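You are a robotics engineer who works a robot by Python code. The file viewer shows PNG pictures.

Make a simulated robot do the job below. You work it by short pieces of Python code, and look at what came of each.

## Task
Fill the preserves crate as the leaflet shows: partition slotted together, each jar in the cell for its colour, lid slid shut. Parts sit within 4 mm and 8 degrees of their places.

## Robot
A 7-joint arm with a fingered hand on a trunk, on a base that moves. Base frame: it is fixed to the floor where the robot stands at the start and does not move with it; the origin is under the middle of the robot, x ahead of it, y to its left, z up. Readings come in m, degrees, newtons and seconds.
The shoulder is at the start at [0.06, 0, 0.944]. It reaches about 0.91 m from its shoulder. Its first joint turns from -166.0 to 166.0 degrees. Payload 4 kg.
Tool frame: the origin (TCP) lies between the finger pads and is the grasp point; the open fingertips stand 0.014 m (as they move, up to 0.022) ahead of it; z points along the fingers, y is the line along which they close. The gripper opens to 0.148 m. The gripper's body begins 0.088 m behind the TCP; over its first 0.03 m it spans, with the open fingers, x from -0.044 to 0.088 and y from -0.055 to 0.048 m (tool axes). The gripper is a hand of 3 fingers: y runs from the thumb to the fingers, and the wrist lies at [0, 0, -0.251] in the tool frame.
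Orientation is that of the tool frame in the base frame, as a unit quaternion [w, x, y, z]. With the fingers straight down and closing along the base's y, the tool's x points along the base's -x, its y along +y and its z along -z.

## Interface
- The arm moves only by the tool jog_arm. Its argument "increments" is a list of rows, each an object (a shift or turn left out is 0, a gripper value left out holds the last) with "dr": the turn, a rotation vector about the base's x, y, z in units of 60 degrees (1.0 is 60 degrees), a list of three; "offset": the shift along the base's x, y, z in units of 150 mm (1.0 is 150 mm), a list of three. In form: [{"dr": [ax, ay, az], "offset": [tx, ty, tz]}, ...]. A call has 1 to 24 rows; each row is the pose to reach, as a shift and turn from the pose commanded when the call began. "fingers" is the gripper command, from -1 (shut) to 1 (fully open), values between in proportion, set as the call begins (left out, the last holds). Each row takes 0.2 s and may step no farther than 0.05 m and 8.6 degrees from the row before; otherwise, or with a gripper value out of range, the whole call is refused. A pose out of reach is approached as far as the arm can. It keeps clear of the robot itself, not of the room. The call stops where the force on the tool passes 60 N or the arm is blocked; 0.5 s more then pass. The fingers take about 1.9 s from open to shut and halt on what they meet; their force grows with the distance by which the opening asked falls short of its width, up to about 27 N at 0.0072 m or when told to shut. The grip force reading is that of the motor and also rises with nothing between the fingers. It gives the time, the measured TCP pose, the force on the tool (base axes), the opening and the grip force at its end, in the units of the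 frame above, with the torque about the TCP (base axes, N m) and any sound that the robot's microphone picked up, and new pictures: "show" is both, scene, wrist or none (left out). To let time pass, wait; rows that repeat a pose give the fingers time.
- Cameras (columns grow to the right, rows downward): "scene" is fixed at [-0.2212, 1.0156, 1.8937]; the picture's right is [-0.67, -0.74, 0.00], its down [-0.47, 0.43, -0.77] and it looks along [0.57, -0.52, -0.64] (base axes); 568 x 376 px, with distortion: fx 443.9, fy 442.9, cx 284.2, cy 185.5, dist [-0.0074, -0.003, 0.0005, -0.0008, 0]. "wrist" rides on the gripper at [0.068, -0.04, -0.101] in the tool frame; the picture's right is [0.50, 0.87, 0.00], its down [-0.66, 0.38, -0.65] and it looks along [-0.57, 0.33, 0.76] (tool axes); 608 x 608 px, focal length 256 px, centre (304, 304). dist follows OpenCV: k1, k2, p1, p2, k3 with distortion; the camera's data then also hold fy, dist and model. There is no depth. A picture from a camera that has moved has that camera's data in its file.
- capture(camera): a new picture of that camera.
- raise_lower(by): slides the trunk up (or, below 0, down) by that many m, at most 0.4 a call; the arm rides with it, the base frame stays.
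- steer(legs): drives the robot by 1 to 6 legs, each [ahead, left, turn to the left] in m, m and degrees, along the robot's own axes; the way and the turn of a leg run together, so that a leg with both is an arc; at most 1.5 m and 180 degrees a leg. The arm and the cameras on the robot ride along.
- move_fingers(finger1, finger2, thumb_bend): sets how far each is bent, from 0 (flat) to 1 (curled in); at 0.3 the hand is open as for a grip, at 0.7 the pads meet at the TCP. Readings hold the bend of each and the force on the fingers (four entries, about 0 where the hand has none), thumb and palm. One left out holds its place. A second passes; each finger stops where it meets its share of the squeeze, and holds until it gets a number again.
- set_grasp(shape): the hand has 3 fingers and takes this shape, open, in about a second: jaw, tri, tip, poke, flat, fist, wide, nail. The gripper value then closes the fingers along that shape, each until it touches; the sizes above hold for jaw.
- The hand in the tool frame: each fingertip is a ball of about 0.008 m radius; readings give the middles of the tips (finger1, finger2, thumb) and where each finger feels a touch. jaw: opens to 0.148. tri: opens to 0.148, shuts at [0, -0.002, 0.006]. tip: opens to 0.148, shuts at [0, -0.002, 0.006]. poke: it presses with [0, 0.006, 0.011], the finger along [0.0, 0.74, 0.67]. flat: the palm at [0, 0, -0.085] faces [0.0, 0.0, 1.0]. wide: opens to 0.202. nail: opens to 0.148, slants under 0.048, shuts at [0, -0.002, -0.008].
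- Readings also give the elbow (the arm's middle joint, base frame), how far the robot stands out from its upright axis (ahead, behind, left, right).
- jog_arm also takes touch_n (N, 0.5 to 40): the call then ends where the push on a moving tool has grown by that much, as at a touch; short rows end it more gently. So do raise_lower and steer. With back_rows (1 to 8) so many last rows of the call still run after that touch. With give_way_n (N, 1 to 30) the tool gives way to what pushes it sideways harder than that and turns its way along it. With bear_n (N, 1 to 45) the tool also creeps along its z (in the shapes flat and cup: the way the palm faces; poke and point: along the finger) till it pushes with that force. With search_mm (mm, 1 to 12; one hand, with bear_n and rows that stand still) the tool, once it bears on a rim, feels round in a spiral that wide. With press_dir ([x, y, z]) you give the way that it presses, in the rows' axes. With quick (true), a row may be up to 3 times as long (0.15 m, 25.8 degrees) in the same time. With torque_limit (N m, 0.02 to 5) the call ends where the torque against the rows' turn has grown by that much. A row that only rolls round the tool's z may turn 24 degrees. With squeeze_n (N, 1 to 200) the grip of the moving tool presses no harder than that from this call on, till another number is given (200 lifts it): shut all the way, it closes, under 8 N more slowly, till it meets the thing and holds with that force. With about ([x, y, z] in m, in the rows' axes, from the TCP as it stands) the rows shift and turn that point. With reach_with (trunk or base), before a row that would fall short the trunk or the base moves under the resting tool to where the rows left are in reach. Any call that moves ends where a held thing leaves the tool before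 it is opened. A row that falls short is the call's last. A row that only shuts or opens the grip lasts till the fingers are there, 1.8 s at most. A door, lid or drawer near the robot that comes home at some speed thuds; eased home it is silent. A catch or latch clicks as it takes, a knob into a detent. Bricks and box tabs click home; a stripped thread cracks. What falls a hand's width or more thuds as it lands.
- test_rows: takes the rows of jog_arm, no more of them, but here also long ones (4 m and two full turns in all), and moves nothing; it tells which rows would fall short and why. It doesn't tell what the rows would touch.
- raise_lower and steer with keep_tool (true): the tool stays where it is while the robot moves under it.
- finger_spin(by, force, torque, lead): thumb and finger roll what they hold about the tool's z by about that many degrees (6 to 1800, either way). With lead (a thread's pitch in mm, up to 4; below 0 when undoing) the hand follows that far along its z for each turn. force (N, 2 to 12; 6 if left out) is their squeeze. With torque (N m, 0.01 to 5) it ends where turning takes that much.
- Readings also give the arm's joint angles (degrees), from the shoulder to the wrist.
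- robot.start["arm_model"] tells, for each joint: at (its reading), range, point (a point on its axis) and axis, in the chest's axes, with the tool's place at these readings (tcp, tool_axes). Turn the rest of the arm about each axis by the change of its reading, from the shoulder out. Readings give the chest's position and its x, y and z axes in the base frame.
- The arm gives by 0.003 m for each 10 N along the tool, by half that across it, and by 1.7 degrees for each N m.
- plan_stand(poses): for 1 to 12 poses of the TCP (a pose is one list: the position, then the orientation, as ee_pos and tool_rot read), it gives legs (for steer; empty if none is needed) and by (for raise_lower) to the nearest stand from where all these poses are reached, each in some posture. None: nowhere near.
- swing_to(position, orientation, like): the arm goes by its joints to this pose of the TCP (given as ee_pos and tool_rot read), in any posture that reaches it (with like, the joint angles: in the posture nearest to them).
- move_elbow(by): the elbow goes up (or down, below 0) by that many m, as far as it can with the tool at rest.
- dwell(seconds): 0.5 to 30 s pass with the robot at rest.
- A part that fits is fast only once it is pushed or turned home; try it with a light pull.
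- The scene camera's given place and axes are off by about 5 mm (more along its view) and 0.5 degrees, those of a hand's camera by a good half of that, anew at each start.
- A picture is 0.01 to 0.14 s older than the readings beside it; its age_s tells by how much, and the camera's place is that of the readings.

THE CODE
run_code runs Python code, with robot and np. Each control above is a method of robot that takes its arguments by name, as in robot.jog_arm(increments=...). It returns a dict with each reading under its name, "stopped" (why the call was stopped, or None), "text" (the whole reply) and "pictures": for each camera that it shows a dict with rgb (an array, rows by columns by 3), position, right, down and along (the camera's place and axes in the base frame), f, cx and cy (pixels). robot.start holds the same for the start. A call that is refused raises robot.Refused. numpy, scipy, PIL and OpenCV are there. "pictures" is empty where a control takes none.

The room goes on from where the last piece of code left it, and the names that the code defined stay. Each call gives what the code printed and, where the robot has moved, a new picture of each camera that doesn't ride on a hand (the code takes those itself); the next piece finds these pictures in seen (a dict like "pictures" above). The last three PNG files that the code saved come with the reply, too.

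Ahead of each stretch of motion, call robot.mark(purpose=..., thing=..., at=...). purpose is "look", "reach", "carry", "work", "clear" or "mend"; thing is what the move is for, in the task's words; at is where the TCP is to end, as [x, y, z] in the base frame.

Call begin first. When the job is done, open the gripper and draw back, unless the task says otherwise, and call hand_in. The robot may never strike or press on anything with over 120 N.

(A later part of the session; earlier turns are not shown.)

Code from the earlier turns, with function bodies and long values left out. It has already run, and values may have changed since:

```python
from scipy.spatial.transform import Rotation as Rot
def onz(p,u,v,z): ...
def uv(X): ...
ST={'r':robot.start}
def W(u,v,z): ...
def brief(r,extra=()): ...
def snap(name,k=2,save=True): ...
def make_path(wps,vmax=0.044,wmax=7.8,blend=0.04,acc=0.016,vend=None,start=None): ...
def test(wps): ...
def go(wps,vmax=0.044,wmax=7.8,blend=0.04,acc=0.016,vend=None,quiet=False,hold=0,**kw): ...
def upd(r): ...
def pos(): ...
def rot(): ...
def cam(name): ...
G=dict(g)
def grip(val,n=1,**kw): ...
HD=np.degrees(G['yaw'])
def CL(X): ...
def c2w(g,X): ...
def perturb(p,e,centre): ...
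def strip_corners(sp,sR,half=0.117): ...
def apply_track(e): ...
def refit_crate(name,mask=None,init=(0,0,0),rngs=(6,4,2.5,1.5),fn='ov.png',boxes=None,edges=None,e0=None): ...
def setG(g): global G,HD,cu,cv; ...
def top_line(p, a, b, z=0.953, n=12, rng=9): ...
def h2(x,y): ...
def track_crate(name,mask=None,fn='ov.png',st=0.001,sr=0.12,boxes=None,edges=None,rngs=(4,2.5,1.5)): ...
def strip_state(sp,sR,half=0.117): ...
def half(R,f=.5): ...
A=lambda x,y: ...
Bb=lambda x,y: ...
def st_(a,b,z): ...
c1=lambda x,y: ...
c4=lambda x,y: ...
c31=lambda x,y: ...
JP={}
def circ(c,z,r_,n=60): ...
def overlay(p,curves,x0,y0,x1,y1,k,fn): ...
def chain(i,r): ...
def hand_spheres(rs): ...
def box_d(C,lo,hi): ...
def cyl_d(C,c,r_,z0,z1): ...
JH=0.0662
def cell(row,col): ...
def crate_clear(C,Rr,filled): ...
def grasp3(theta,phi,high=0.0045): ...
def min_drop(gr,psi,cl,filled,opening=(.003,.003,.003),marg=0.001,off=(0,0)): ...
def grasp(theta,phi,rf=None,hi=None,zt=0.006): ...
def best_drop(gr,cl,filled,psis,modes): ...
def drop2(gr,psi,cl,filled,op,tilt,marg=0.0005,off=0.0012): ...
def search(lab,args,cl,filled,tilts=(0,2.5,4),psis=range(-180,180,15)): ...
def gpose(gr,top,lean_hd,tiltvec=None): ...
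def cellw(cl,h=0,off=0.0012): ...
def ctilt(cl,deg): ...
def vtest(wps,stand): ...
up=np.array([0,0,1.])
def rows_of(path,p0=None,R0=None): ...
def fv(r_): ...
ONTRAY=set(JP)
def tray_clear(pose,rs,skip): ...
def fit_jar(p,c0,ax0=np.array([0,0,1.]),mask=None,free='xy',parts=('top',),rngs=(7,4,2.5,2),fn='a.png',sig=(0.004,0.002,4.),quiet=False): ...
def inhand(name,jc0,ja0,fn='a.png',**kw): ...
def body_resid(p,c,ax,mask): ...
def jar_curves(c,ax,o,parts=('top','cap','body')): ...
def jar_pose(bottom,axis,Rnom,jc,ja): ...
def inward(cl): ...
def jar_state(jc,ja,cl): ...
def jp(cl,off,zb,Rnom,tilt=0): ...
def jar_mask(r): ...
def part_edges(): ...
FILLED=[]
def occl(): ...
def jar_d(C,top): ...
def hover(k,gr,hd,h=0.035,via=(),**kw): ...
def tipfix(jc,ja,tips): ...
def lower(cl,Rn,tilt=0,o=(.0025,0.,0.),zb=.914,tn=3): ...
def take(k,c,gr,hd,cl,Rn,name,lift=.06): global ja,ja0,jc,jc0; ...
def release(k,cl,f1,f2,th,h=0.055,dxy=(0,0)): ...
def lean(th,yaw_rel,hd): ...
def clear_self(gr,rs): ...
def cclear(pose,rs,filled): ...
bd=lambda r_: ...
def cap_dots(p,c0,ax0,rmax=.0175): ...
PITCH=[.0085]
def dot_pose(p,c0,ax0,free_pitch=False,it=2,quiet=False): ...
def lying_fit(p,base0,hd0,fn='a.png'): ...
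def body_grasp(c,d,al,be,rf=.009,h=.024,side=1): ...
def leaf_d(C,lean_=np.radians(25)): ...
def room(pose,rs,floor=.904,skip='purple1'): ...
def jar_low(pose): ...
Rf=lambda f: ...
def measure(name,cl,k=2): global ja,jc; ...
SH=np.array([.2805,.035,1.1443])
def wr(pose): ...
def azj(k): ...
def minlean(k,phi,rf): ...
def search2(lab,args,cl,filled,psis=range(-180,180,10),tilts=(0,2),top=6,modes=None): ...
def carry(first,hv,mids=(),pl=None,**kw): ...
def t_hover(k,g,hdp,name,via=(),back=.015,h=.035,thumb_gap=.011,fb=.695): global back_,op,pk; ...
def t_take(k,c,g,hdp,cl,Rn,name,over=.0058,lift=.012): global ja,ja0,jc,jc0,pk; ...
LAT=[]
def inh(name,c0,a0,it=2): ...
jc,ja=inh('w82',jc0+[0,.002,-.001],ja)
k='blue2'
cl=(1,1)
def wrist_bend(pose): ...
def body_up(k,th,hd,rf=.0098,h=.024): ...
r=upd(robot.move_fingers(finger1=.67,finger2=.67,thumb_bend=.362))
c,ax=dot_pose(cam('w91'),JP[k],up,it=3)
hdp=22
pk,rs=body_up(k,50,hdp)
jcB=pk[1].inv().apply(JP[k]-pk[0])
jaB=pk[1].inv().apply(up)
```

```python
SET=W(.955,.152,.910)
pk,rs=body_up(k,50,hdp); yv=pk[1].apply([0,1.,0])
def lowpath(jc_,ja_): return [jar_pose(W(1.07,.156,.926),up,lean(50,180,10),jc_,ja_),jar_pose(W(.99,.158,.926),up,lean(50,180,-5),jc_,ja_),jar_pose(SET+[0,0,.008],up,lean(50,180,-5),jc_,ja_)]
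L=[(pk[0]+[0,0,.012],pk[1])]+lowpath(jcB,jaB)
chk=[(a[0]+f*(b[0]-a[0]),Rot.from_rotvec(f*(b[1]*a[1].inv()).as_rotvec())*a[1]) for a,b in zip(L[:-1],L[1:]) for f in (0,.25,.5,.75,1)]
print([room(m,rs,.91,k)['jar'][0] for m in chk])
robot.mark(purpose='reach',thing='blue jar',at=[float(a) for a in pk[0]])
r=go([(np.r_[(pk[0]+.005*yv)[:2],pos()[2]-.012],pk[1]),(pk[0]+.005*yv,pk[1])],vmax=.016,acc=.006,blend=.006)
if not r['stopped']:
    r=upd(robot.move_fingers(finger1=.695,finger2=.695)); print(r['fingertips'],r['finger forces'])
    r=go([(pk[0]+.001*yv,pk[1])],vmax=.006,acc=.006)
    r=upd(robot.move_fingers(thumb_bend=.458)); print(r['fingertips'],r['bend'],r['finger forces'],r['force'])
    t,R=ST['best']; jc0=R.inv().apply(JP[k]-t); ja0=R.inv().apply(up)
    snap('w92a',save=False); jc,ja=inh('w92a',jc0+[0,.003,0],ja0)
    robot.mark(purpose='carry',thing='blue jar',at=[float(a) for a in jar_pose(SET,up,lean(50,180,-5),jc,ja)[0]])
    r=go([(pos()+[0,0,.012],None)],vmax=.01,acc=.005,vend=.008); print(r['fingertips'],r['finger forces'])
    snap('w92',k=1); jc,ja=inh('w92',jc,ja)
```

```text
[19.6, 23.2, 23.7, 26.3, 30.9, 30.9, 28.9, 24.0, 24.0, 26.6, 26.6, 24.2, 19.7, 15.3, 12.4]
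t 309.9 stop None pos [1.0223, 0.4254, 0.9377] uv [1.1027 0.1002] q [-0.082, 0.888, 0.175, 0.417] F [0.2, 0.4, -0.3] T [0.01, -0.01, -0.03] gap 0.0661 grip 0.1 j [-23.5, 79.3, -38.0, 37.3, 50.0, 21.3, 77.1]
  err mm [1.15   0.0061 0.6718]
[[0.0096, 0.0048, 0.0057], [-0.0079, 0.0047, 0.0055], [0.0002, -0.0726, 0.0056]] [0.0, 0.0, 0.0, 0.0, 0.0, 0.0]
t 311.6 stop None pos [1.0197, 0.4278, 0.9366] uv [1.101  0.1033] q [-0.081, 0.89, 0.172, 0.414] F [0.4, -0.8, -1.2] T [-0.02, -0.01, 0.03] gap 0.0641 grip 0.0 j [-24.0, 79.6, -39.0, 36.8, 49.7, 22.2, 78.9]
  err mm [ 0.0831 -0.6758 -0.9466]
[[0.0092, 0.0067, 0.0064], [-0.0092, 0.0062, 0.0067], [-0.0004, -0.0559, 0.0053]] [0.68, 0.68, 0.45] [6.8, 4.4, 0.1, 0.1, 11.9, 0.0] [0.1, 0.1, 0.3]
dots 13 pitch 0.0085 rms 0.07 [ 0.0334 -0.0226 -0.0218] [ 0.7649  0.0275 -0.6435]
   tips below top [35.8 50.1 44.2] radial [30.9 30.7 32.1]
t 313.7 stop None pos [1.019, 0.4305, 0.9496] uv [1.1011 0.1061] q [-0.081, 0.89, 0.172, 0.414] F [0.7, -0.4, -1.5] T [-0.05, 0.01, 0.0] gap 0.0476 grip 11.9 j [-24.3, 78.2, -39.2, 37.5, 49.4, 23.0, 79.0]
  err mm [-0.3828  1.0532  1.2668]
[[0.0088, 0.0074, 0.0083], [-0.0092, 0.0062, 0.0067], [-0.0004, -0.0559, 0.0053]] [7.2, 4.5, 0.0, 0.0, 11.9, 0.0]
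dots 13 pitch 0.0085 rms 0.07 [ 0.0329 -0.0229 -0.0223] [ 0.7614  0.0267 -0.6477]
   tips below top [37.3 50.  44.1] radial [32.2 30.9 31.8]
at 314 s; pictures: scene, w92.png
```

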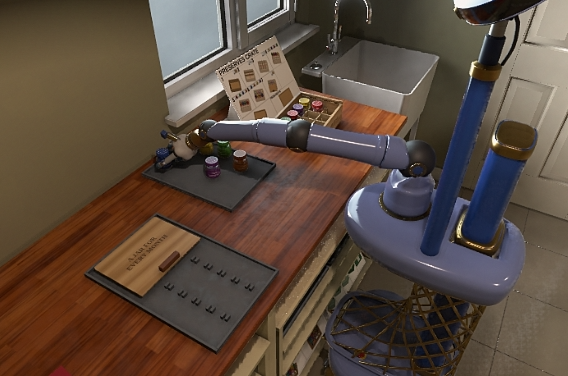

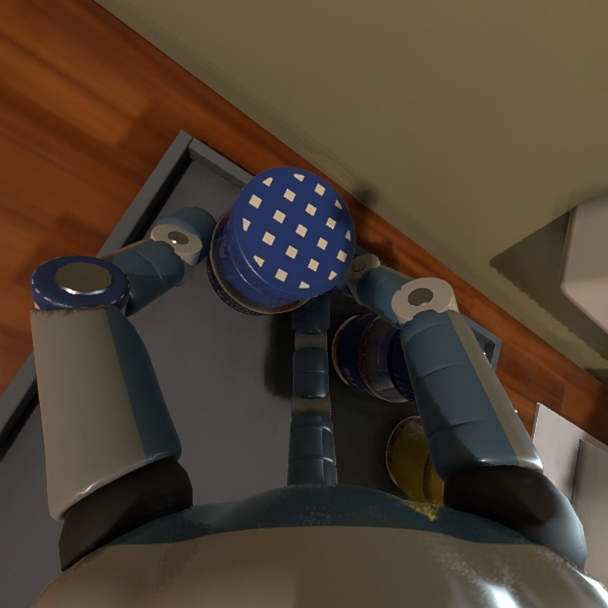

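```python
wps=lowpath(jc,ja); dn=jar_pose(SET+[0,0,-.0015],up,lean(50,180,-5),jc,ja)
tt=test(wps+[dn]).split('fingertips')[0]; print(tt)
if 'every row' in tt:
    r=go(wps,vmax=.03,wmax=5,blend=.02,acc=.008,vend=.004); print(r['finger forces'])
    if not r['stopped']:
        r=go([dn],vmax=.004,acc=.004,touch_n=2.5); print(r['finger forces'],r['elbow'])
        snap('w93',k=1); jc,ja=inh('w93',jc,ja)
        t,R=ST['best']; print('bottom',t+R.apply(jc-JH*ja),'axis',R.apply(ja))
```

```text
every row is in reach

t 316.4 stop None pos [0.8602, 0.4066, 0.9442] uv [0.9424 0.1308] q [0.032, 0.907, -0.033, 0.419] F [0.2, 0.3, -1.6] T [-0.07, 0.02, -0.04] gap 0.0476 grip 12.0 j [-63.7, 77.4, -67.7, 79.4, 47.7, 24.3, 119.5]
  err mm [ 0.6244 -0.4372 -1.2794]
[7.2, 4.4, 0.1, 0.1, 11.8, 0.0]
t 317.7 stop stopped in row 3: the force on the tool changed by as much as was asked; the commanded pose now lies on the row's line, as far along as the tool got pos [0.8583, 0.4066, 0.9398] uv [0.9406 0.1313] q [0.03, 0.907, -0.035, 0.418] F [-0.5, -0.5, 1.4] T [0.04, 0.04, 0.04] gap 0.0482 grip 7.0 j [-63.7, 77.9, -67.4, 79.4, 47.9, 23.9, 119.8]
  err mm [-0.4119 -0.5003  3.3867]
[4.4, 3.0, 0.0, 0.1, 6.6, 0.0] [0.3685, 0.3601, 1.2017]
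dots 12 pitch 0.0085 rms 0.18 [ 0.0338 -0.028  -0.0215] [ 0.7603 -0.0363 -0.6486]
   tips below top [37.5 50.  42.5] radial [31.3 30.6 31.2]
bottom [0.8668 0.431  0.9121] axis [0.0051 0.0622 0.9981]
at 318 s; pictures: scene, w93.png
```

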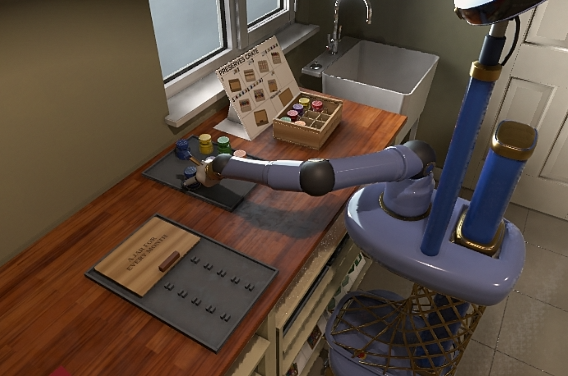

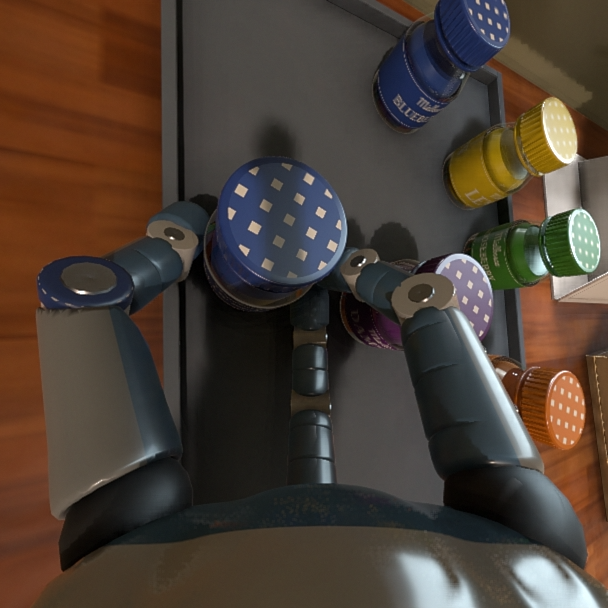

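```python
p0=pos().copy(); R0=rot(); yv=R0.apply([0,1.,0])
g=grasp(14,150); hdp=22; JP[k]=SET+[0,0,JH]
robot.mark(purpose='clear',thing='blue jar',at=[float(a) for a in p0+.006*yv+[0,0,.07]])
r=upd(robot.move_fingers(thumb_bend=.362)); print(r['fingertips'],r['finger forces'])
snap('w94',k=1)
c,ax=dot_pose(cam('w94'),JP[k],up,it=3); print(c-JP[k]); JP[k]=np.r_[c[:2],.9762]
pk=gpose(g,JP[k],hdp); print(wr(pk),tray_clear(pk,[.035]*3,k))
print([room((p0+.005*yv+[0,0,h],R0),[.0098,.0098,.0725],.91,None)['jar'] for h in (0,.02,.04,.06,.07)])
```

```text
[[0.014, 0.0062, 0.0062], [-0.0088, 0.0049, 0.0058], [-0.0003, -0.0773, 0.0058]] [0.0, 0.1, 0.0, 0.0, 0.0, 0.0]
dots 8 pitch 0.00849 rms 0.07 [0.8646 0.4292 0.9777] [0.0002 0.0088 1.    ]
[-0.0012 -0.0015  0.0015]
0.647940773265421 {}
[(0.3, 0), (0.4, 21), (4.9, 21), (10.8, 21), (19.1, 21)]
at 319 s; pictures: scene, w94.png
```

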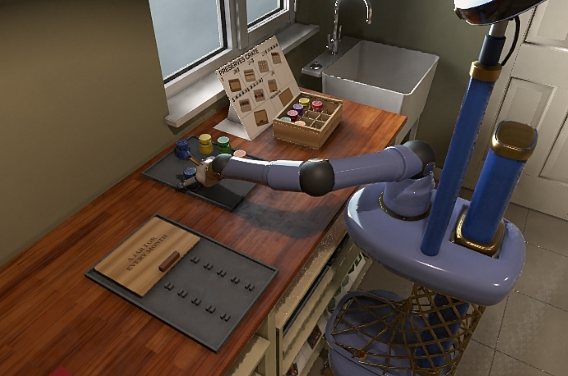

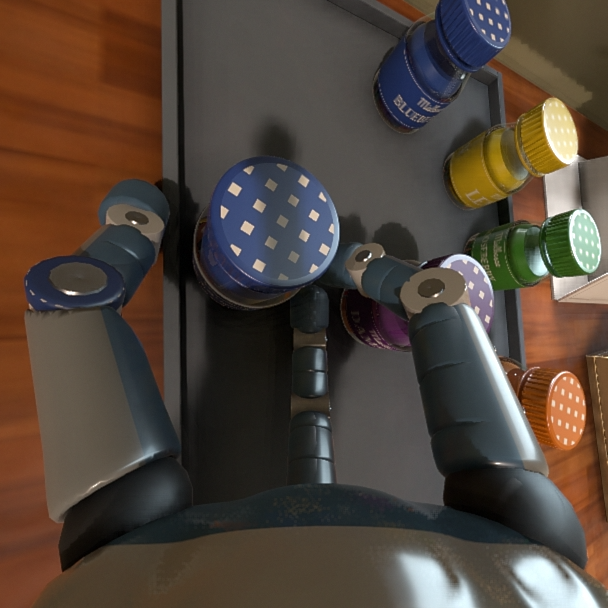

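```python
def stand_pose(name,c0):
    p=cam(name); c,a=dot_pose(p,c0,up,it=2,quiet=True); L=list(LAT)
    cs=[c+PITCH[0]*(i*L[0]+j*L[1]) for i in (-1,0,1) for j in (-1,0,1)]
    c=max(cs,key=lambda c_: len(cap_dots(p,c_,a)[0])-20*np.linalg.norm(c_-c0))
    return dot_pose(p,c,a,it=2)
c,ax=stand_pose('w94',JP[k]); print(uv(c)); JP[k]=np.r_[c[:2],.9762]
pk=gpose(g,JP[k],hdp); back_=-np.array([np.cos(np.radians(hdp)),np.sin(np.radians(hdp)),0])
print([room((p0+.003*yv+[0,0,h],R0),[.0098,.0098,.0725],.91,None)['jar'] for h in (0,.02,.04,.06,.07)])
r=go([(p0+.003*yv+[0,0,.006],R0),(p0+.003*yv+[0,0,.072],R0)],vmax=.03,acc=.007,blend=.004,vend=.02); print(r['fingertips'])
if not r['stopped']:
    robot.mark(purpose='reach',thing='blue jar',at=[float(a) for a in pk[0]])
    r=go([(pk[0]+.008*back_+[0,0,.046],pk[1]),(pk[0]+.005*back_+[0,0,.035],pk[1])],blend=.02,fingers=fv(.035),squeeze_n=11,hold=1); print(r['fingertips'])
    snap('w95',k=1)
    c,ax=stand_pose('w95',JP[k]); print(c-JP[k])
```

```text
dots 13 pitch 0.00849 rms 0.09 [0.8663 0.4375 0.9775] [-0.0033  0.0057  1.    ]
[0.9574 0.1584]
[(4.1, 45), (6.1, 42), (8.9, 44), (15.6, 21), (22.6, 21)]
t 320.5 stop None pos [0.8582, 0.404, 1.0094] uv [0.9397 0.1289] q [0.031, 0.907, -0.035, 0.419] F [0.1, -0.4, 0.3] T [-0.03, 0.0, -0.02] gap 0.0636 grip 0.0 j [-65.0, 70.9, -71.0, 80.5, 44.7, 28.7, 117.2]
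  err mm [-0.4518 -0.1587 -1.1303]
[[0.0096, 0.0051, 0.0064], [-0.0088, 0.0049, 0.0058], [0.0, -0.0739, 0.0055]]
t 322.8 stop None pos [0.8594, 0.435, 1.0098] uv [0.9502 0.1581] q [-0.055, 0.99, -0.07, 0.111] F [-0.7, -0.7, -0.4] T [0.02, 0.0, -0.01] gap 0.0547 grip 0.1 j [-31.8, 70.2, -54.1, 32.9, 49.7, 74.9, 120.7]
  err mm [-0.1321 -0.2953  0.1591]
[[0.0304, 0.0178, 0.0055], [-0.0309, 0.0178, 0.006], [-0.0004, -0.0358, 0.0061]]
dots 13 pitch 0.0085 rms 0.05 [0.8676 0.4376 0.9778] [-0.0039  0.002   1.    ]
[0.0013 0.0001 0.0016]
at 323 s; pictures: scene, w95.png
```

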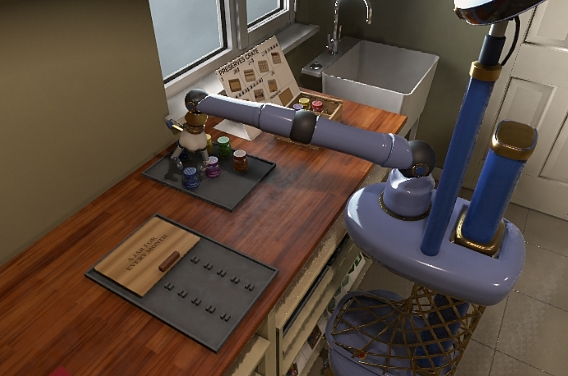

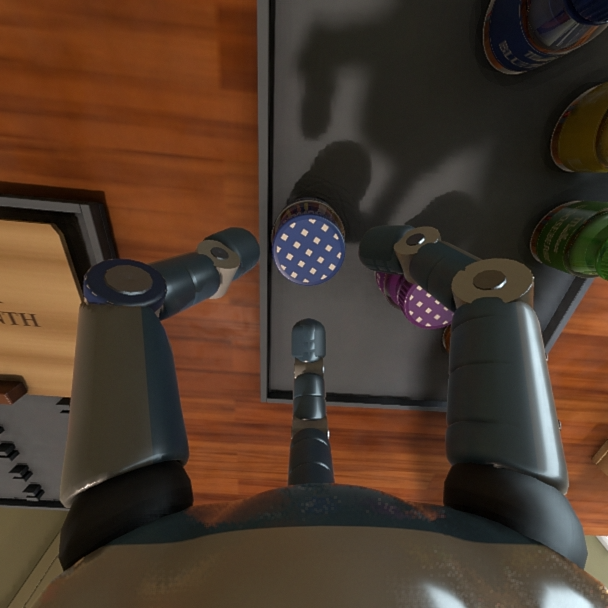

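```python
def tri_take(k,c,g,hdp,cl,Rn,sq=11):
    global jc,ja,jc0,ja0,pk
    c=np.r_[c[:2],.5*(c[2]+.9765)]; JP[k]=c; pk=gpose(g,c,hdp)
    r=go([(pk[0]+[0,0,.018],pk[1]),pk],vmax=.014,acc=.006,blend=.008)
    if r['stopped']: return False
    r=grip(-1,n=5,squeeze_n=sq)
    t,R=ST['best']; jc0=R.inv().apply(c-t); ja0=R.inv().apply(up)
    snap('tmp',save=False); jc,ja=inh('tmp',jc0,ja0)
    D=np.array(r['fingertips'])-jc
    if min(r['finger forces'][i] for i in (0,1,4))<4 or (-D@ja).min()<1.5e-3: print('DOUBTFUL GRIP'); return False
    robot.mark(purpose='carry',thing=k[:-1]+' jar',at=[float(a) for a in jp(cl,0,G['Zf'],Rn)[0]]); return True
for ps in (-20,-12,-5): print(ps,cclear(gpose(g,cellw(cl,0,0),HD+ps),np.array(g[2])+.003,FILLED))
Rn=gpose(g,np.zeros(3),HD-12)[1]
if tri_take(k,c,g,hdp,cl,Rn):
    hv=jp(cl,0,1.008,Rn,0); p0=pos(); R0=rot()
    r=carry([(p0+.012*back_+[0,0,.097],R0)],hv,pl=jp(cl,0,.914,Rn))
    if r and not r['stopped']: print(r['finger forces']); measure('w96',cl,1)
```

```text
-20 [14.3, 3.1, 13.6, 78.5]
-12 [14.3, 3.1, 10.8, 79.8]
-5 [14.3, 3.1, 7.5, 81.0]
t 324.1 stop None pos [0.8666, 0.4365, 0.9768] uv [0.9575 0.1574] q [-0.054, 0.99, -0.07, 0.11] F [0.6, -0.1, 0.2] T [0.02, -0.01, -0.01] gap 0.0547 grip 0.0 j [-30.5, 73.9, -53.0, 30.4, 49.8, 72.9, 121.7]
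  err mm [0.726  0.2849 0.1529]
t 326.1 stop None pos [0.8665, 0.4364, 0.9767] uv [0.9574 0.1573] q [-0.054, 0.99, -0.07, 0.11] F [0.3, -0.9, -0.1] T [-0.07, 0.04, 0.0] gap 0.0408 grip 11.2 j [-30.5, 73.9, -53.0, 30.3, 49.8, 72.9, 121.7]
[[0.0235, 0.0133, 0.0051], [-0.0238, 0.0125, 0.0056], [0.0002, -0.0271, 0.0051]] [0.59, 0.6, 0.59] [9.0, 9.2, 0.0, 0.0, 8.7, 0.0]
dots 13 pitch 0.0085 rms 0.09 [ 0.0016 -0.0001 -0.0013] [ 0.2005 -0.1191 -0.9724]
   tips below top [ 3.4 13.3  3.2] radial [26.3 25.9 27.6]
18 rows; base z [0.923, 0.947, 0.984, 1.009, 1.01, 1.011, 1.012, 1.012, 1.013, 1.014, 1.014, 1.015, 1.016, 1.016, 1.017, 1.018, 1.016, 1.008] v [0.16, 0.16, 0.16, 0.14, 0.1, 0.06, 0.02, -0.02, -0.06, -0.1, -0.14, -0.18, -0.22, -0.26, -0.3, -0.33, -0.35, -0.35]
every row is in reach
t 330.3 stop None pos [0.8508, -0.1001, 1.0709] uv [ 0.7819 -0.3499] q [-0.04, 0.977, -0.176, 0.111] F [-0.2, 1.1, -1.8] T [-0.01, 0.01, -0.02] gap 0.0407 grip 11.4 j [-0.4, 46.3, -58.0, 77.2, 50.1, 68.8, 66.5]
  err mm [-0.6495 -0.4907 -0.7498]
[9.7, 8.4, 0.0, 0.0, 8.8, 0.1]
dots 13 pitch 0.0085 rms 0.05 [ 0.0019 -0.0001 -0.0012] [ 0.1861 -0.1102 -0.9763]
   tips below top [ 3.1 13.3  3.5] radial [27.4 26.2 27.6]
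w96 hand is off from reading by (a,b,z) mm [1.25 0.96 0.02] deg [-0.   -0.06  0.1 ] n 453 res {0: -0.2, 1: 0.2, 2: 0.3, 3: 0.4, 5: 0.2, 6: -0.4, 7: 0.4, 10: -0.5, 11: 0.7, 12: 0.2, 13: -1.2, 14: -0.1, 16: -0.0, 24: 0.3, 25: 0.3, 26: 0.5, 28: 0.5, 30: 0.4, 32: 0.3, 33: 0.6, 34: -0.3, 35: -0.1, 36: 0.1, 37: 0.1}
  jar top off mm [0.8 0.5] bottom off [2.  0.2] above floor 92.6
at 330 s; pictures: scene, w96.png, ov.png
```

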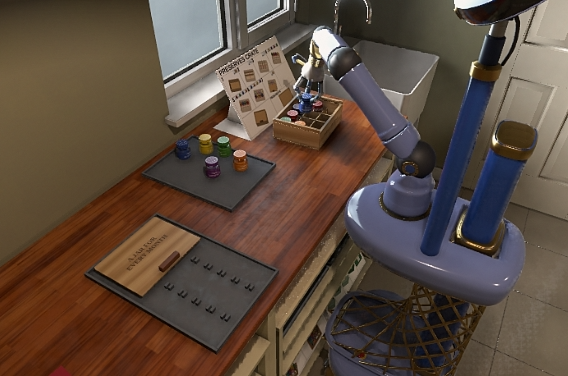

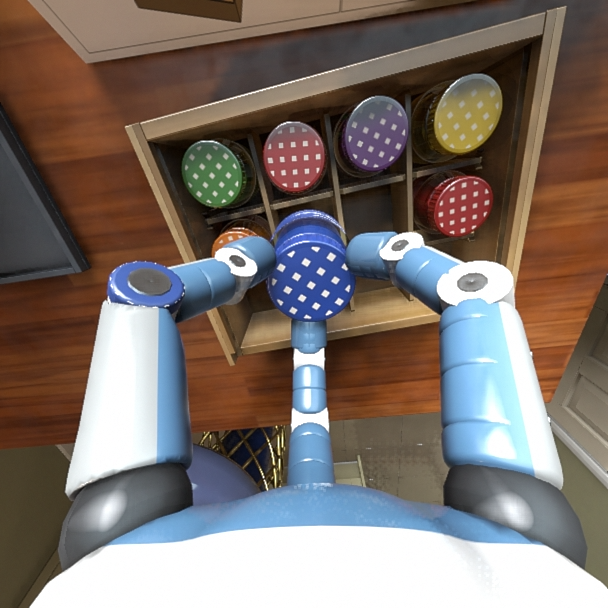

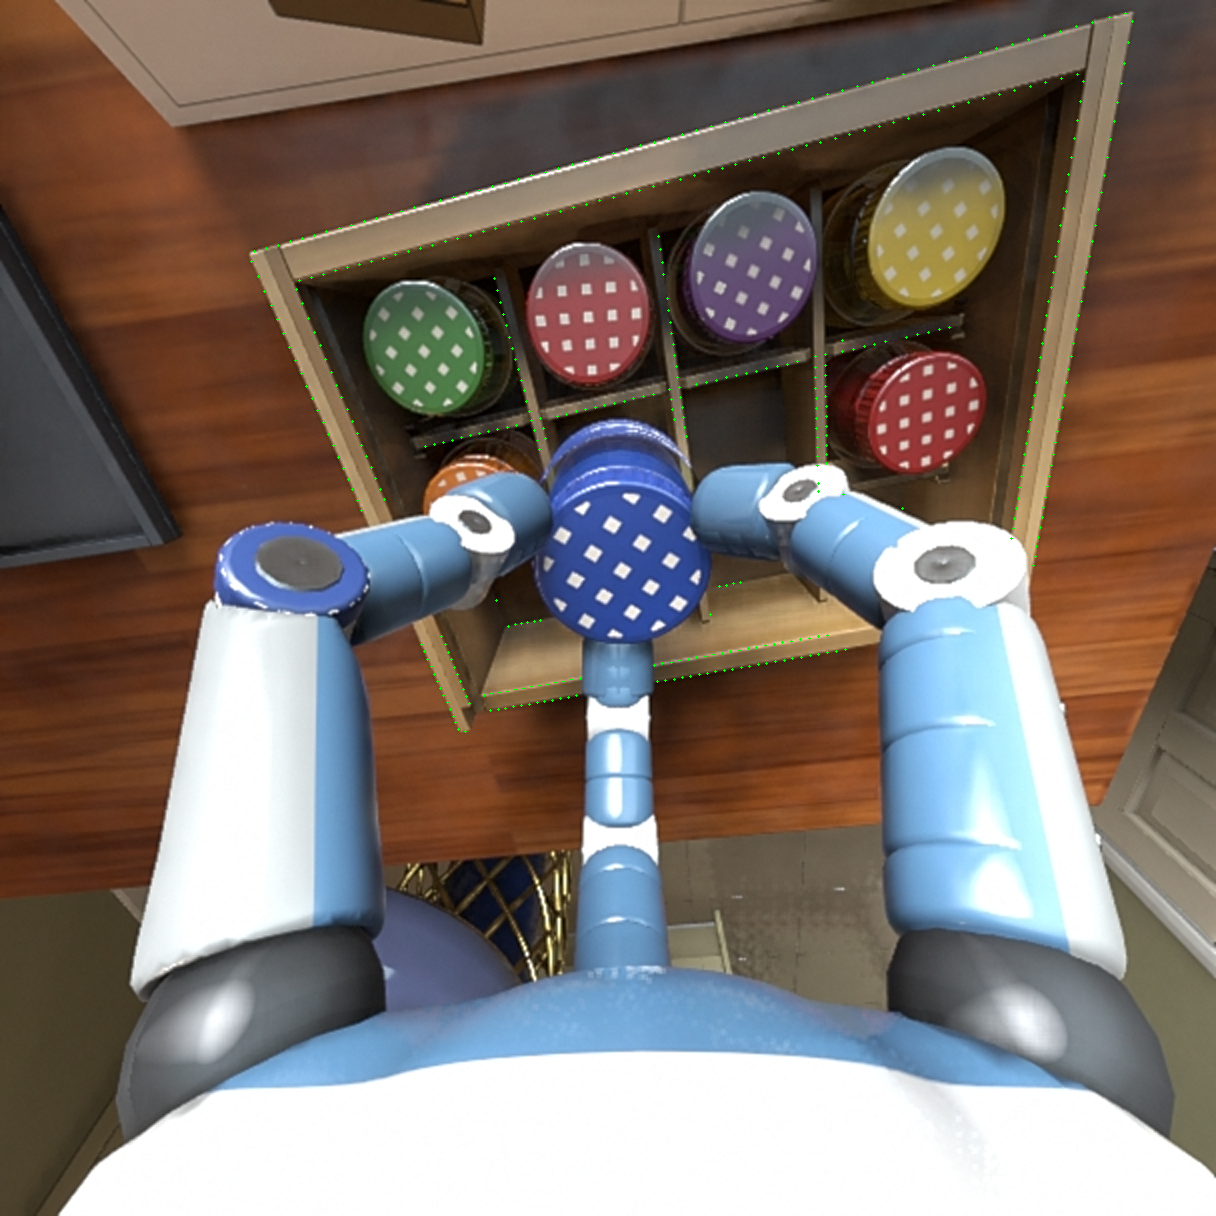

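```python
def release_jaw(k,cl,r_=.0325,h=.055):
    p0=pos().copy(); R0=rot(); p1=p0+[0,0,h]
    robot.mark(purpose='clear',thing=k[:-1]+' jar',at=[float(a) for a in p1])
    path=[(p0,R0)]*3+make_path([(p1,None)],.02,7.8,.04,.006,.014)
    r=upd(robot.jog_arm(increments=rows_of(path),fingers=fv(r_))); brief(r); print(r['fingertips'],r['finger forces'])
    FILLED.append(cl); ONTRAY.discard(k); return r
def tri_hover(k,g,hdp,name,via=(),back=.008,h=.035,ro=.035):
    global pk,back_
    pk=gpose(g,JP[k],hdp); op=[ro]*3; back_=-np.array([np.cos(np.radians(hdp)),np.sin(np.radians(hdp)),0])
    hvp=(pk[0]+back*back_+[0,0,h],pk[1]); dR=(pk[1]*rot().inv()).as_rotvec(); R_0=rot()
    wps=[(P_,Rot.from_rotvec(f*dR)*R_0 if np.isscalar(f) else f) for P_,f in via]+[(hvp[0]+.02*back_+[0,0,.025],pk[1]),hvp]
    path=make_path(wps,.044,7.8,.04,.016,None)
    cl_=(min(min(cclear(p_,op,FILLED)) for p_ in path),min(room(p_,op,.91,None)['jar'][0] for p_ in path),min(room(p_,op,.91,None)['leaf'][0] for p_ in path)); print(len(path),cl_,round(wr(pk),3),tray_clear(pk,op,k))
    tt=test((path if len(path)<23 else path[1::2])+[hvp,pk]).split('fingertips')[0]; print(tt.strip())
    if 'every row' not in tt or min(cl_)<10: return None
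    robot.mark(purpose='reach',thing=k[:-1]+' jar',at=[float(a) for a in pk[0]])
    r=go(wps,hold=1,fingers=fv(ro))
    snap(name,k=1); c,ax=stand_pose(name,JP[k]); print(c-JP[k]); return c
r=lower(cl,Rn,0,o=(0,0,0),zb=.9145)
top,bot=jar_state(jc,ja,cl)
if bot[2]-G['Zf']<.003:
    r=release_jaw(k,cl); snap('w97',k=1)
    if not r['stopped'] and max(r['finger forces'])<1:
        k='green1'; cl=(1,2); g=grasp(13,150); hdp=17
        c=tri_hover(k,g,hdp,'w98',via=[(W(.82,-.22,1.055),.4)])
```

```text
t 334.7 stop None pos [0.8497, -0.0998, 0.9798] uv [ 0.781  -0.3493] q [-0.041, 0.978, -0.176, 0.101] F [0.5, 1.0, -1.2] T [0.0, 0.03, 0.01] gap 0.0407 grip 11.4 j [1.0, 53.0, -53.7, 82.4, 56.2, 60.5, 61.1]
  err mm [-0.9206 -1.1962  0.7309]
[9.9, 8.3, 0.0, 0.1, 9.4, 0.1] [[0.0249, 0.0139, 0.0048], [-0.0231, 0.0134, 0.0061], [0.0002, -0.0271, 0.0051]]
  jar top off mm [-1.3 -0.8] bottom off [-1.2 -0.4] above floor 0.5
  jar top off mm [-1.3 -0.8] bottom off [-1.2 -0.4] above floor 0.5
t 337.5 stop None pos [0.8506, -0.1, 1.0345] uv [ 0.7818 -0.3498] q [-0.041, 0.978, -0.176, 0.101] F [-0.7, -0.1, 0.8] T [-0.02, 0.02, 0.01] gap 0.0494 grip 0.1 j [0.4, 49.0, -56.2, 79.1, 51.9, 66.0, 64.9]
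[[0.0279, 0.0168, 0.0063], [-0.028, 0.0163, 0.0056], [0.0001, -0.0329, 0.005]] [0.0, 0.0, 0.0, 0.1, 0.0, 0.0]
11 (29.4, 22.8, 89.3) 0.64 {}
every row is in reach
t 340.3 stop None pos [0.9343, 0.2373, 1.011] uv [ 0.9625 -0.053 ] q [-0.043, 0.987, -0.114, 0.103] F [0.0, 0.0, -0.8] T [0.01, 0.03, -0.01] gap 0.055 grip 0.1 j [-17.3, 66.2, -53.2, 43.5, 51.0, 72.9, 103.1]
  err mm [ 0.2025  0.1929 -0.8103]
dots 13 pitch 0.00849 rms 0.07 [0.9435 0.2405 0.9785] [-0.0054 -0.0054  1.    ]
[-0.0002  0.0014  0.0023]
at 340 s; pictures: scene, w97.png, w98.png
```

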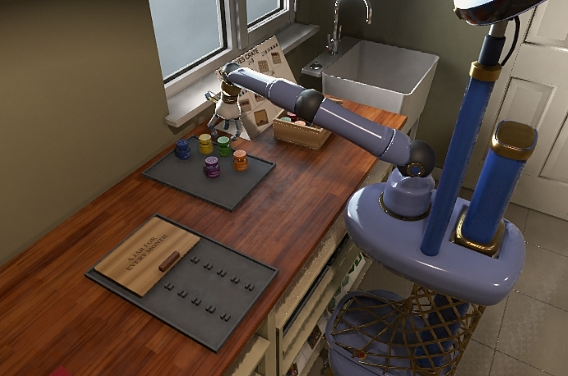

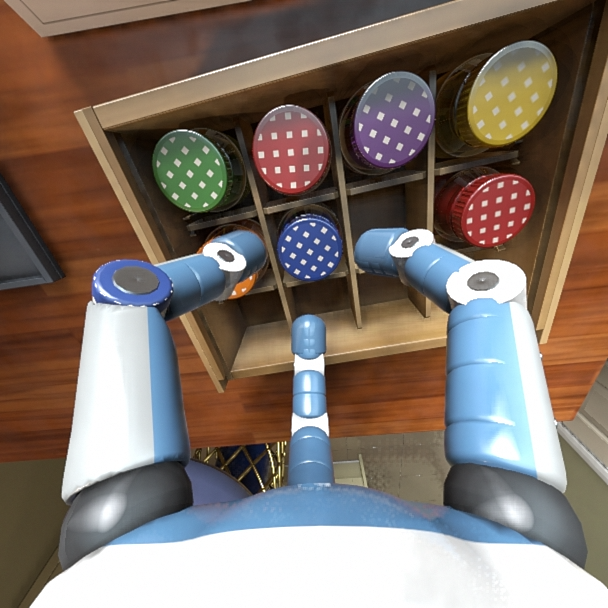

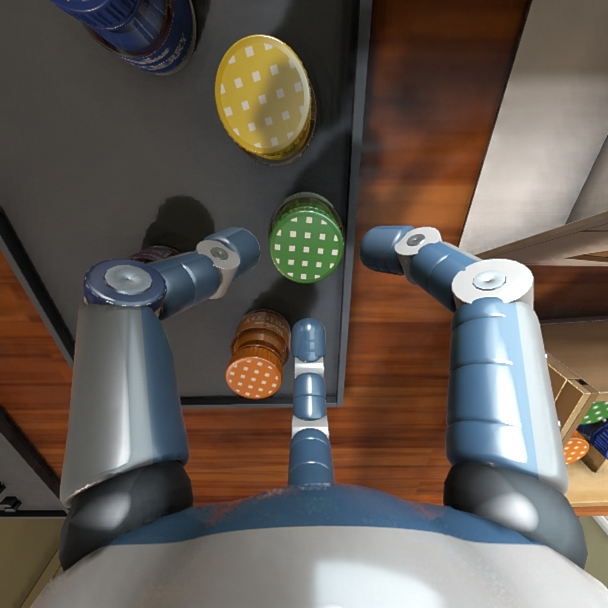

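```python
for ps in (-5,0,5): print(ps,cclear(gpose(g,cellw(cl,0,0),HD+ps),np.array(g[2])+.004,FILLED))
Rn=gpose(g,np.zeros(3),HD)[1]
if tri_take(k,c,g,hdp,cl,Rn):
    hv=jp(cl,0,1.008,Rn,0); p0=pos(); R0=rot()
    r=carry([(p0+.015*back_+[0,0,.097],R0)],hv,pl=jp(cl,0,.914,Rn))
    if r and not r['stopped']: print(r['finger forces']); measure('w99',cl,1)
```

```text
-5 [1.8, 3.6, 7.3, 81.5]
0 [3.8, 3.6, 5.0, 82.3]
5 [6.2, 3.6, 3.1, 81.5]
t 341.7 stop None pos [0.9422, 0.2399, 0.9769] uv [ 0.9708 -0.0528] q [-0.043, 0.987, -0.114, 0.103] F [0.1, -0.5, 0.0] T [0.02, -0.02, 0.02] gap 0.055 grip 0.0 j [-16.3, 69.4, -51.9, 41.8, 51.4, 70.5, 103.7]
  err mm [ 0.5021 -0.3206  0.5661]
t 343.6 stop None pos [0.9422, 0.2399, 0.9768] uv [ 0.9708 -0.0528] q [-0.043, 0.987, -0.114, 0.102] F [-0.3, -0.2, 0.3] T [0.02, 0.03, 0.0] gap 0.041 grip 11.6 j [-16.3, 69.4, -51.8, 41.8, 51.4, 70.6, 103.7]
[[0.0244, 0.0141, 0.0069], [-0.0232, 0.0123, 0.0067], [-0.0001, -0.0282, 0.0052]] [0.6, 0.6, 0.58] [9.5, 9.0, 0.1, 0.1, 9.2, 0.0]
dots 13 pitch 0.0085 rms 0.06 [ 0.0013 -0.001   0.0001] [ 0.1846 -0.1197 -0.9755]
   tips below top [ 4.2 12.6  2. ] radial [28.1 25.8 27.6]
15 rows; base z [0.922, 0.945, 0.981, 1.008, 1.01, 1.011, 1.012, 1.013, 1.014, 1.015, 1.016, 1.017, 1.018, 1.015, 1.008] v [-0.05, -0.05, -0.05, -0.07, -0.1, -0.14, -0.18, -0.21, -0.25, -0.29, -0.33, -0.36, -0.39, -0.41, -0.41]
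every row is in reach
t 347.4 stop None pos [0.8734, -0.1555, 1.0731] uv [ 0.7869 -0.4096] q [-0.054, 0.991, -0.071, 0.099] F [0.2, -0.1, -1.7] T [0.01, 0.01, 0.0] gap 0.0408 grip 11.1 j [14.9, 52.7, -52.3, 59.4, 51.4, 78.4, 55.1]
  err mm [ 0.2211 -0.1274 -0.4916]
[9.3, 8.5, 0.1, 0.0, 9.2, 0.0]
dots 13 pitch 0.0085 rms 0.06 [ 0.0016 -0.0016  0.0005] [ 0.1671 -0.1429 -0.9755]
   tips below top [ 3.9 11.1  1. ] radial [27.3 26.5 27. ]
w99 hand is off from reading by (a,b,z) mm [1.   0.27 0.32] deg [ 0.1 -0.1 -0.3] n 417 res {0: -0.3, 1: 0.1, 5: 0.2, 6: -0.4, 8: -0.5, 10: -0.3, 11: 0.5, 12: 0.2, 13: -1.3, 14: 0.0, 24: 0.4, 26: 0.5, 28: 0.5, 30: 0.5, 31: 0.3, 32: 0.4, 33: 0.6, 34: 0.0, 35: -0.0, 36: 0.7, 37: 0.7}
  jar top off mm [1.7 0.4] bottom off [ 2.3 -1.4] above floor 92.8
at 347 s; pictures: scene, w99.png, ov.png
```

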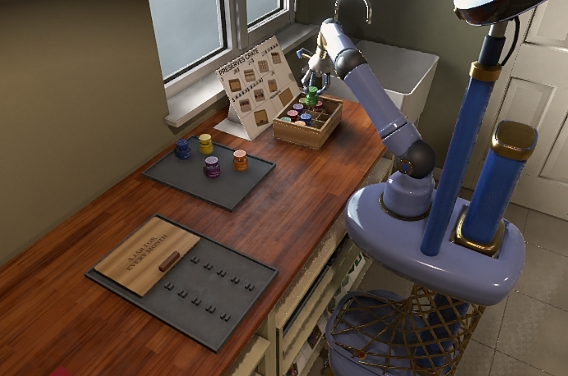

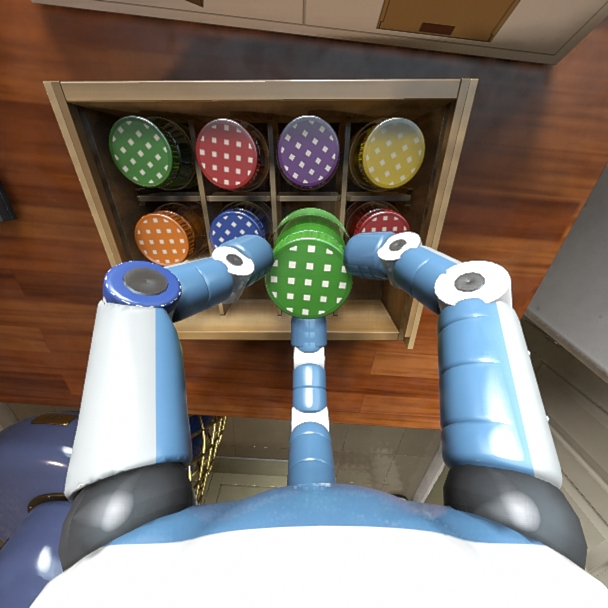

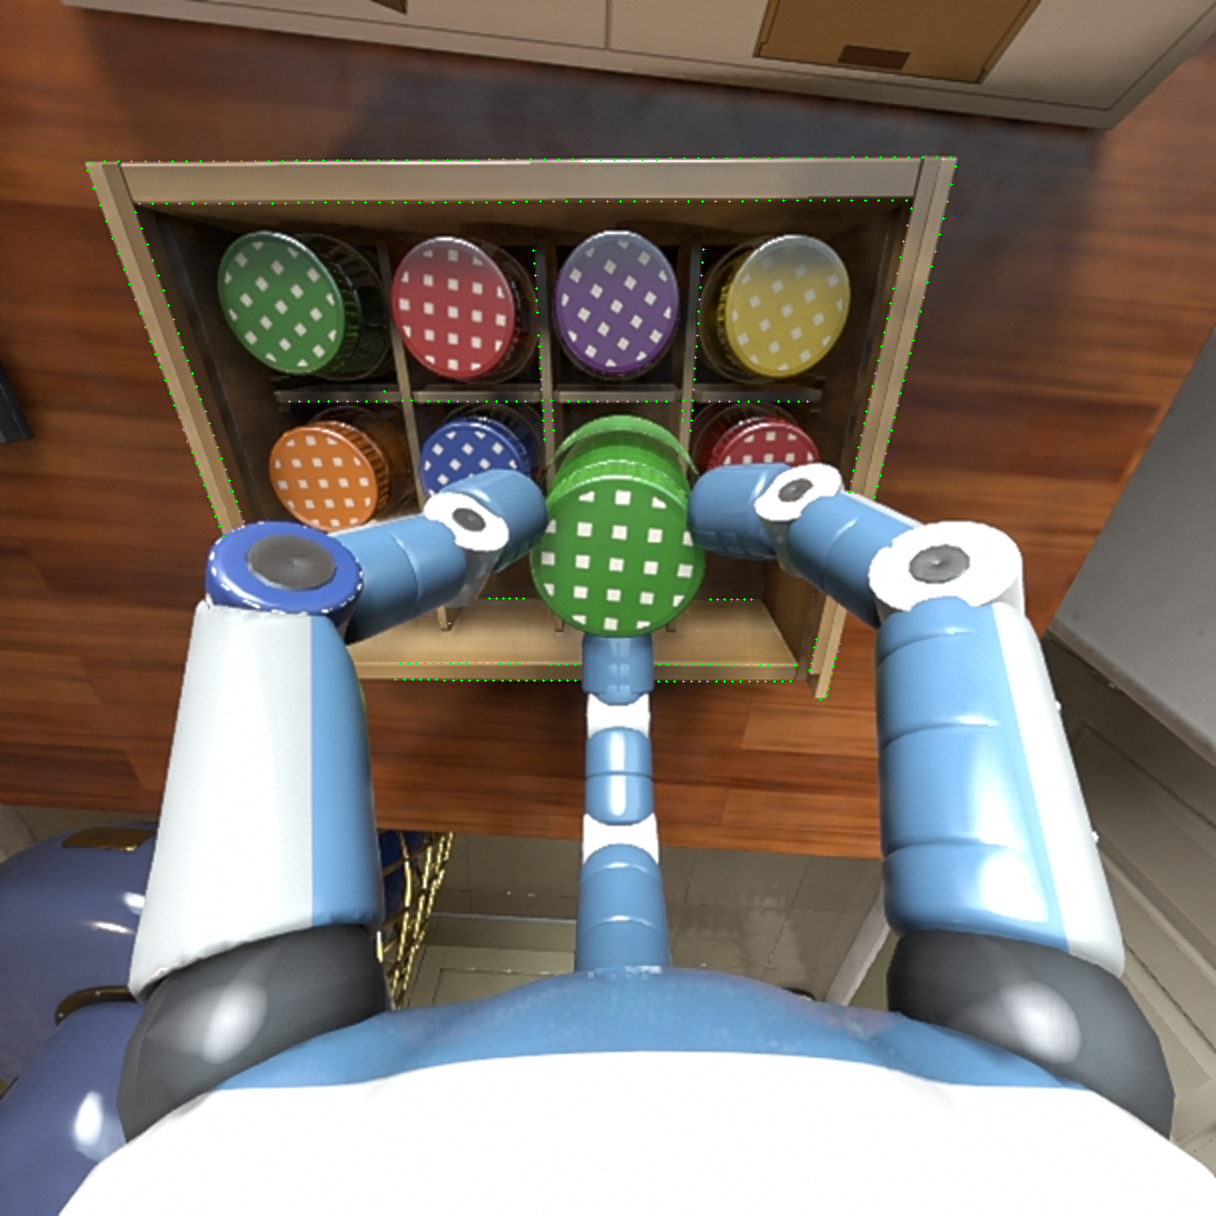

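```python
r=lower(cl,Rn,0,o=(0,0,0),zb=.9145)
top,bot=jar_state(jc,ja,cl)
if bot[2]-G['Zf']<.003:
    r=release_jaw(k,cl,.0315); snap('w100')
    e,pp=track_crate('w100',boxes=occl(),edges=part_edges(),fn=None)
    for k_ in FILLED:
        try:
            c,ax=dot_pose(pp,cellw(k_,0,0),up,quiet=True); print(k_,((CL(c)-np.r_[cell(*k_),G['Zf']+JH])*1000).round(1),np.degrees(np.arccos(ax[2])).round(1))
        except Exception as ex: print(k_,'hidden')
```

```text
t 352.2 stop stopped in row 20: the force on the tool changed by as much as was asked; the commanded pose now lies on the row's line, as far along as the tool got pos [0.8726, -0.1574, 0.9805] uv [ 0.7856 -0.4111] q [-0.066, 0.991, -0.071, 0.092] F [0.2, 0.0, -1.1] T [0.05, 0.0, 0.02] gap 0.0407 grip 11.3 j [15.0, 58.8, -49.5, 65.8, 56.3, 70.3, 49.5]
  err mm [-1.1322 -0.42    0.5344]
[8.7, 9.0, 0.1, 0.1, 10.2, 0.0] [[0.024, 0.0126, 0.0056], [-0.0232, 0.0121, 0.0064], [-0.0006, -0.0293, 0.0064]]
  jar top off mm [-1.2  0. ] bottom off [-0.9 -0. ] above floor 0.3
  jar top off mm [-1.2  0. ] bottom off [-0.9 -0. ] above floor 0.3
t 354.9 stop None pos [0.8712, -0.1577, 1.0374] uv [ 0.7842 -0.411 ] q [-0.065, 0.991, -0.071, 0.093] F [0.1, 0.7, 0.3] T [0.04, 0.01, 0.0] gap 0.0472 grip 0.1 j [15.5, 55.1, -50.8, 61.8, 53.2, 75.9, 53.0]
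[[0.0278, 0.0161, 0.0057], [-0.0272, 0.0154, 0.0059], [-0.0002, -0.0322, 0.0058]] [0.0, 0.0, 0.1, 0.1, 0.0, 0.1]
w100 hand is off from reading by (a,b,z) mm [1.84 0.22 0.26] deg [0.18 0.03 0.04] n 441 res {0: -0.4, 1: 0.1, 5: -0.1, 6: -0.9, 7: -0.2, 10: -0.7, 11: 0.5, 12: 0.1, 13: -0.3, 14: -0.2, 24: -0.0, 26: 0.3, 28: 0.3, 30: 0.5, 32: 0.4, 33: 0.6, 34: 0.3, 35: 0.1, 36: 1.2, 37: 0.3}
(0, 0) [1.9 0.6 0. ] 0.3
(0, 1) [ 0.2 -0.8  0. ] 0.6
(0, 3) [ 0.5 -0.5 -1.1] 1.1
(0, 2) [1.8 0.5 0. ] 1.9
(1, 0) [-1.2  2.   0.3] 0.1
<string>:5: RuntimeWarning: invalid value encountered in divide
(1, 3) hidden
(1, 1) hidden
(1, 2) [0.5 0.2 0.2] 0.4
at 355 s; pictures: scene, w100.png
```

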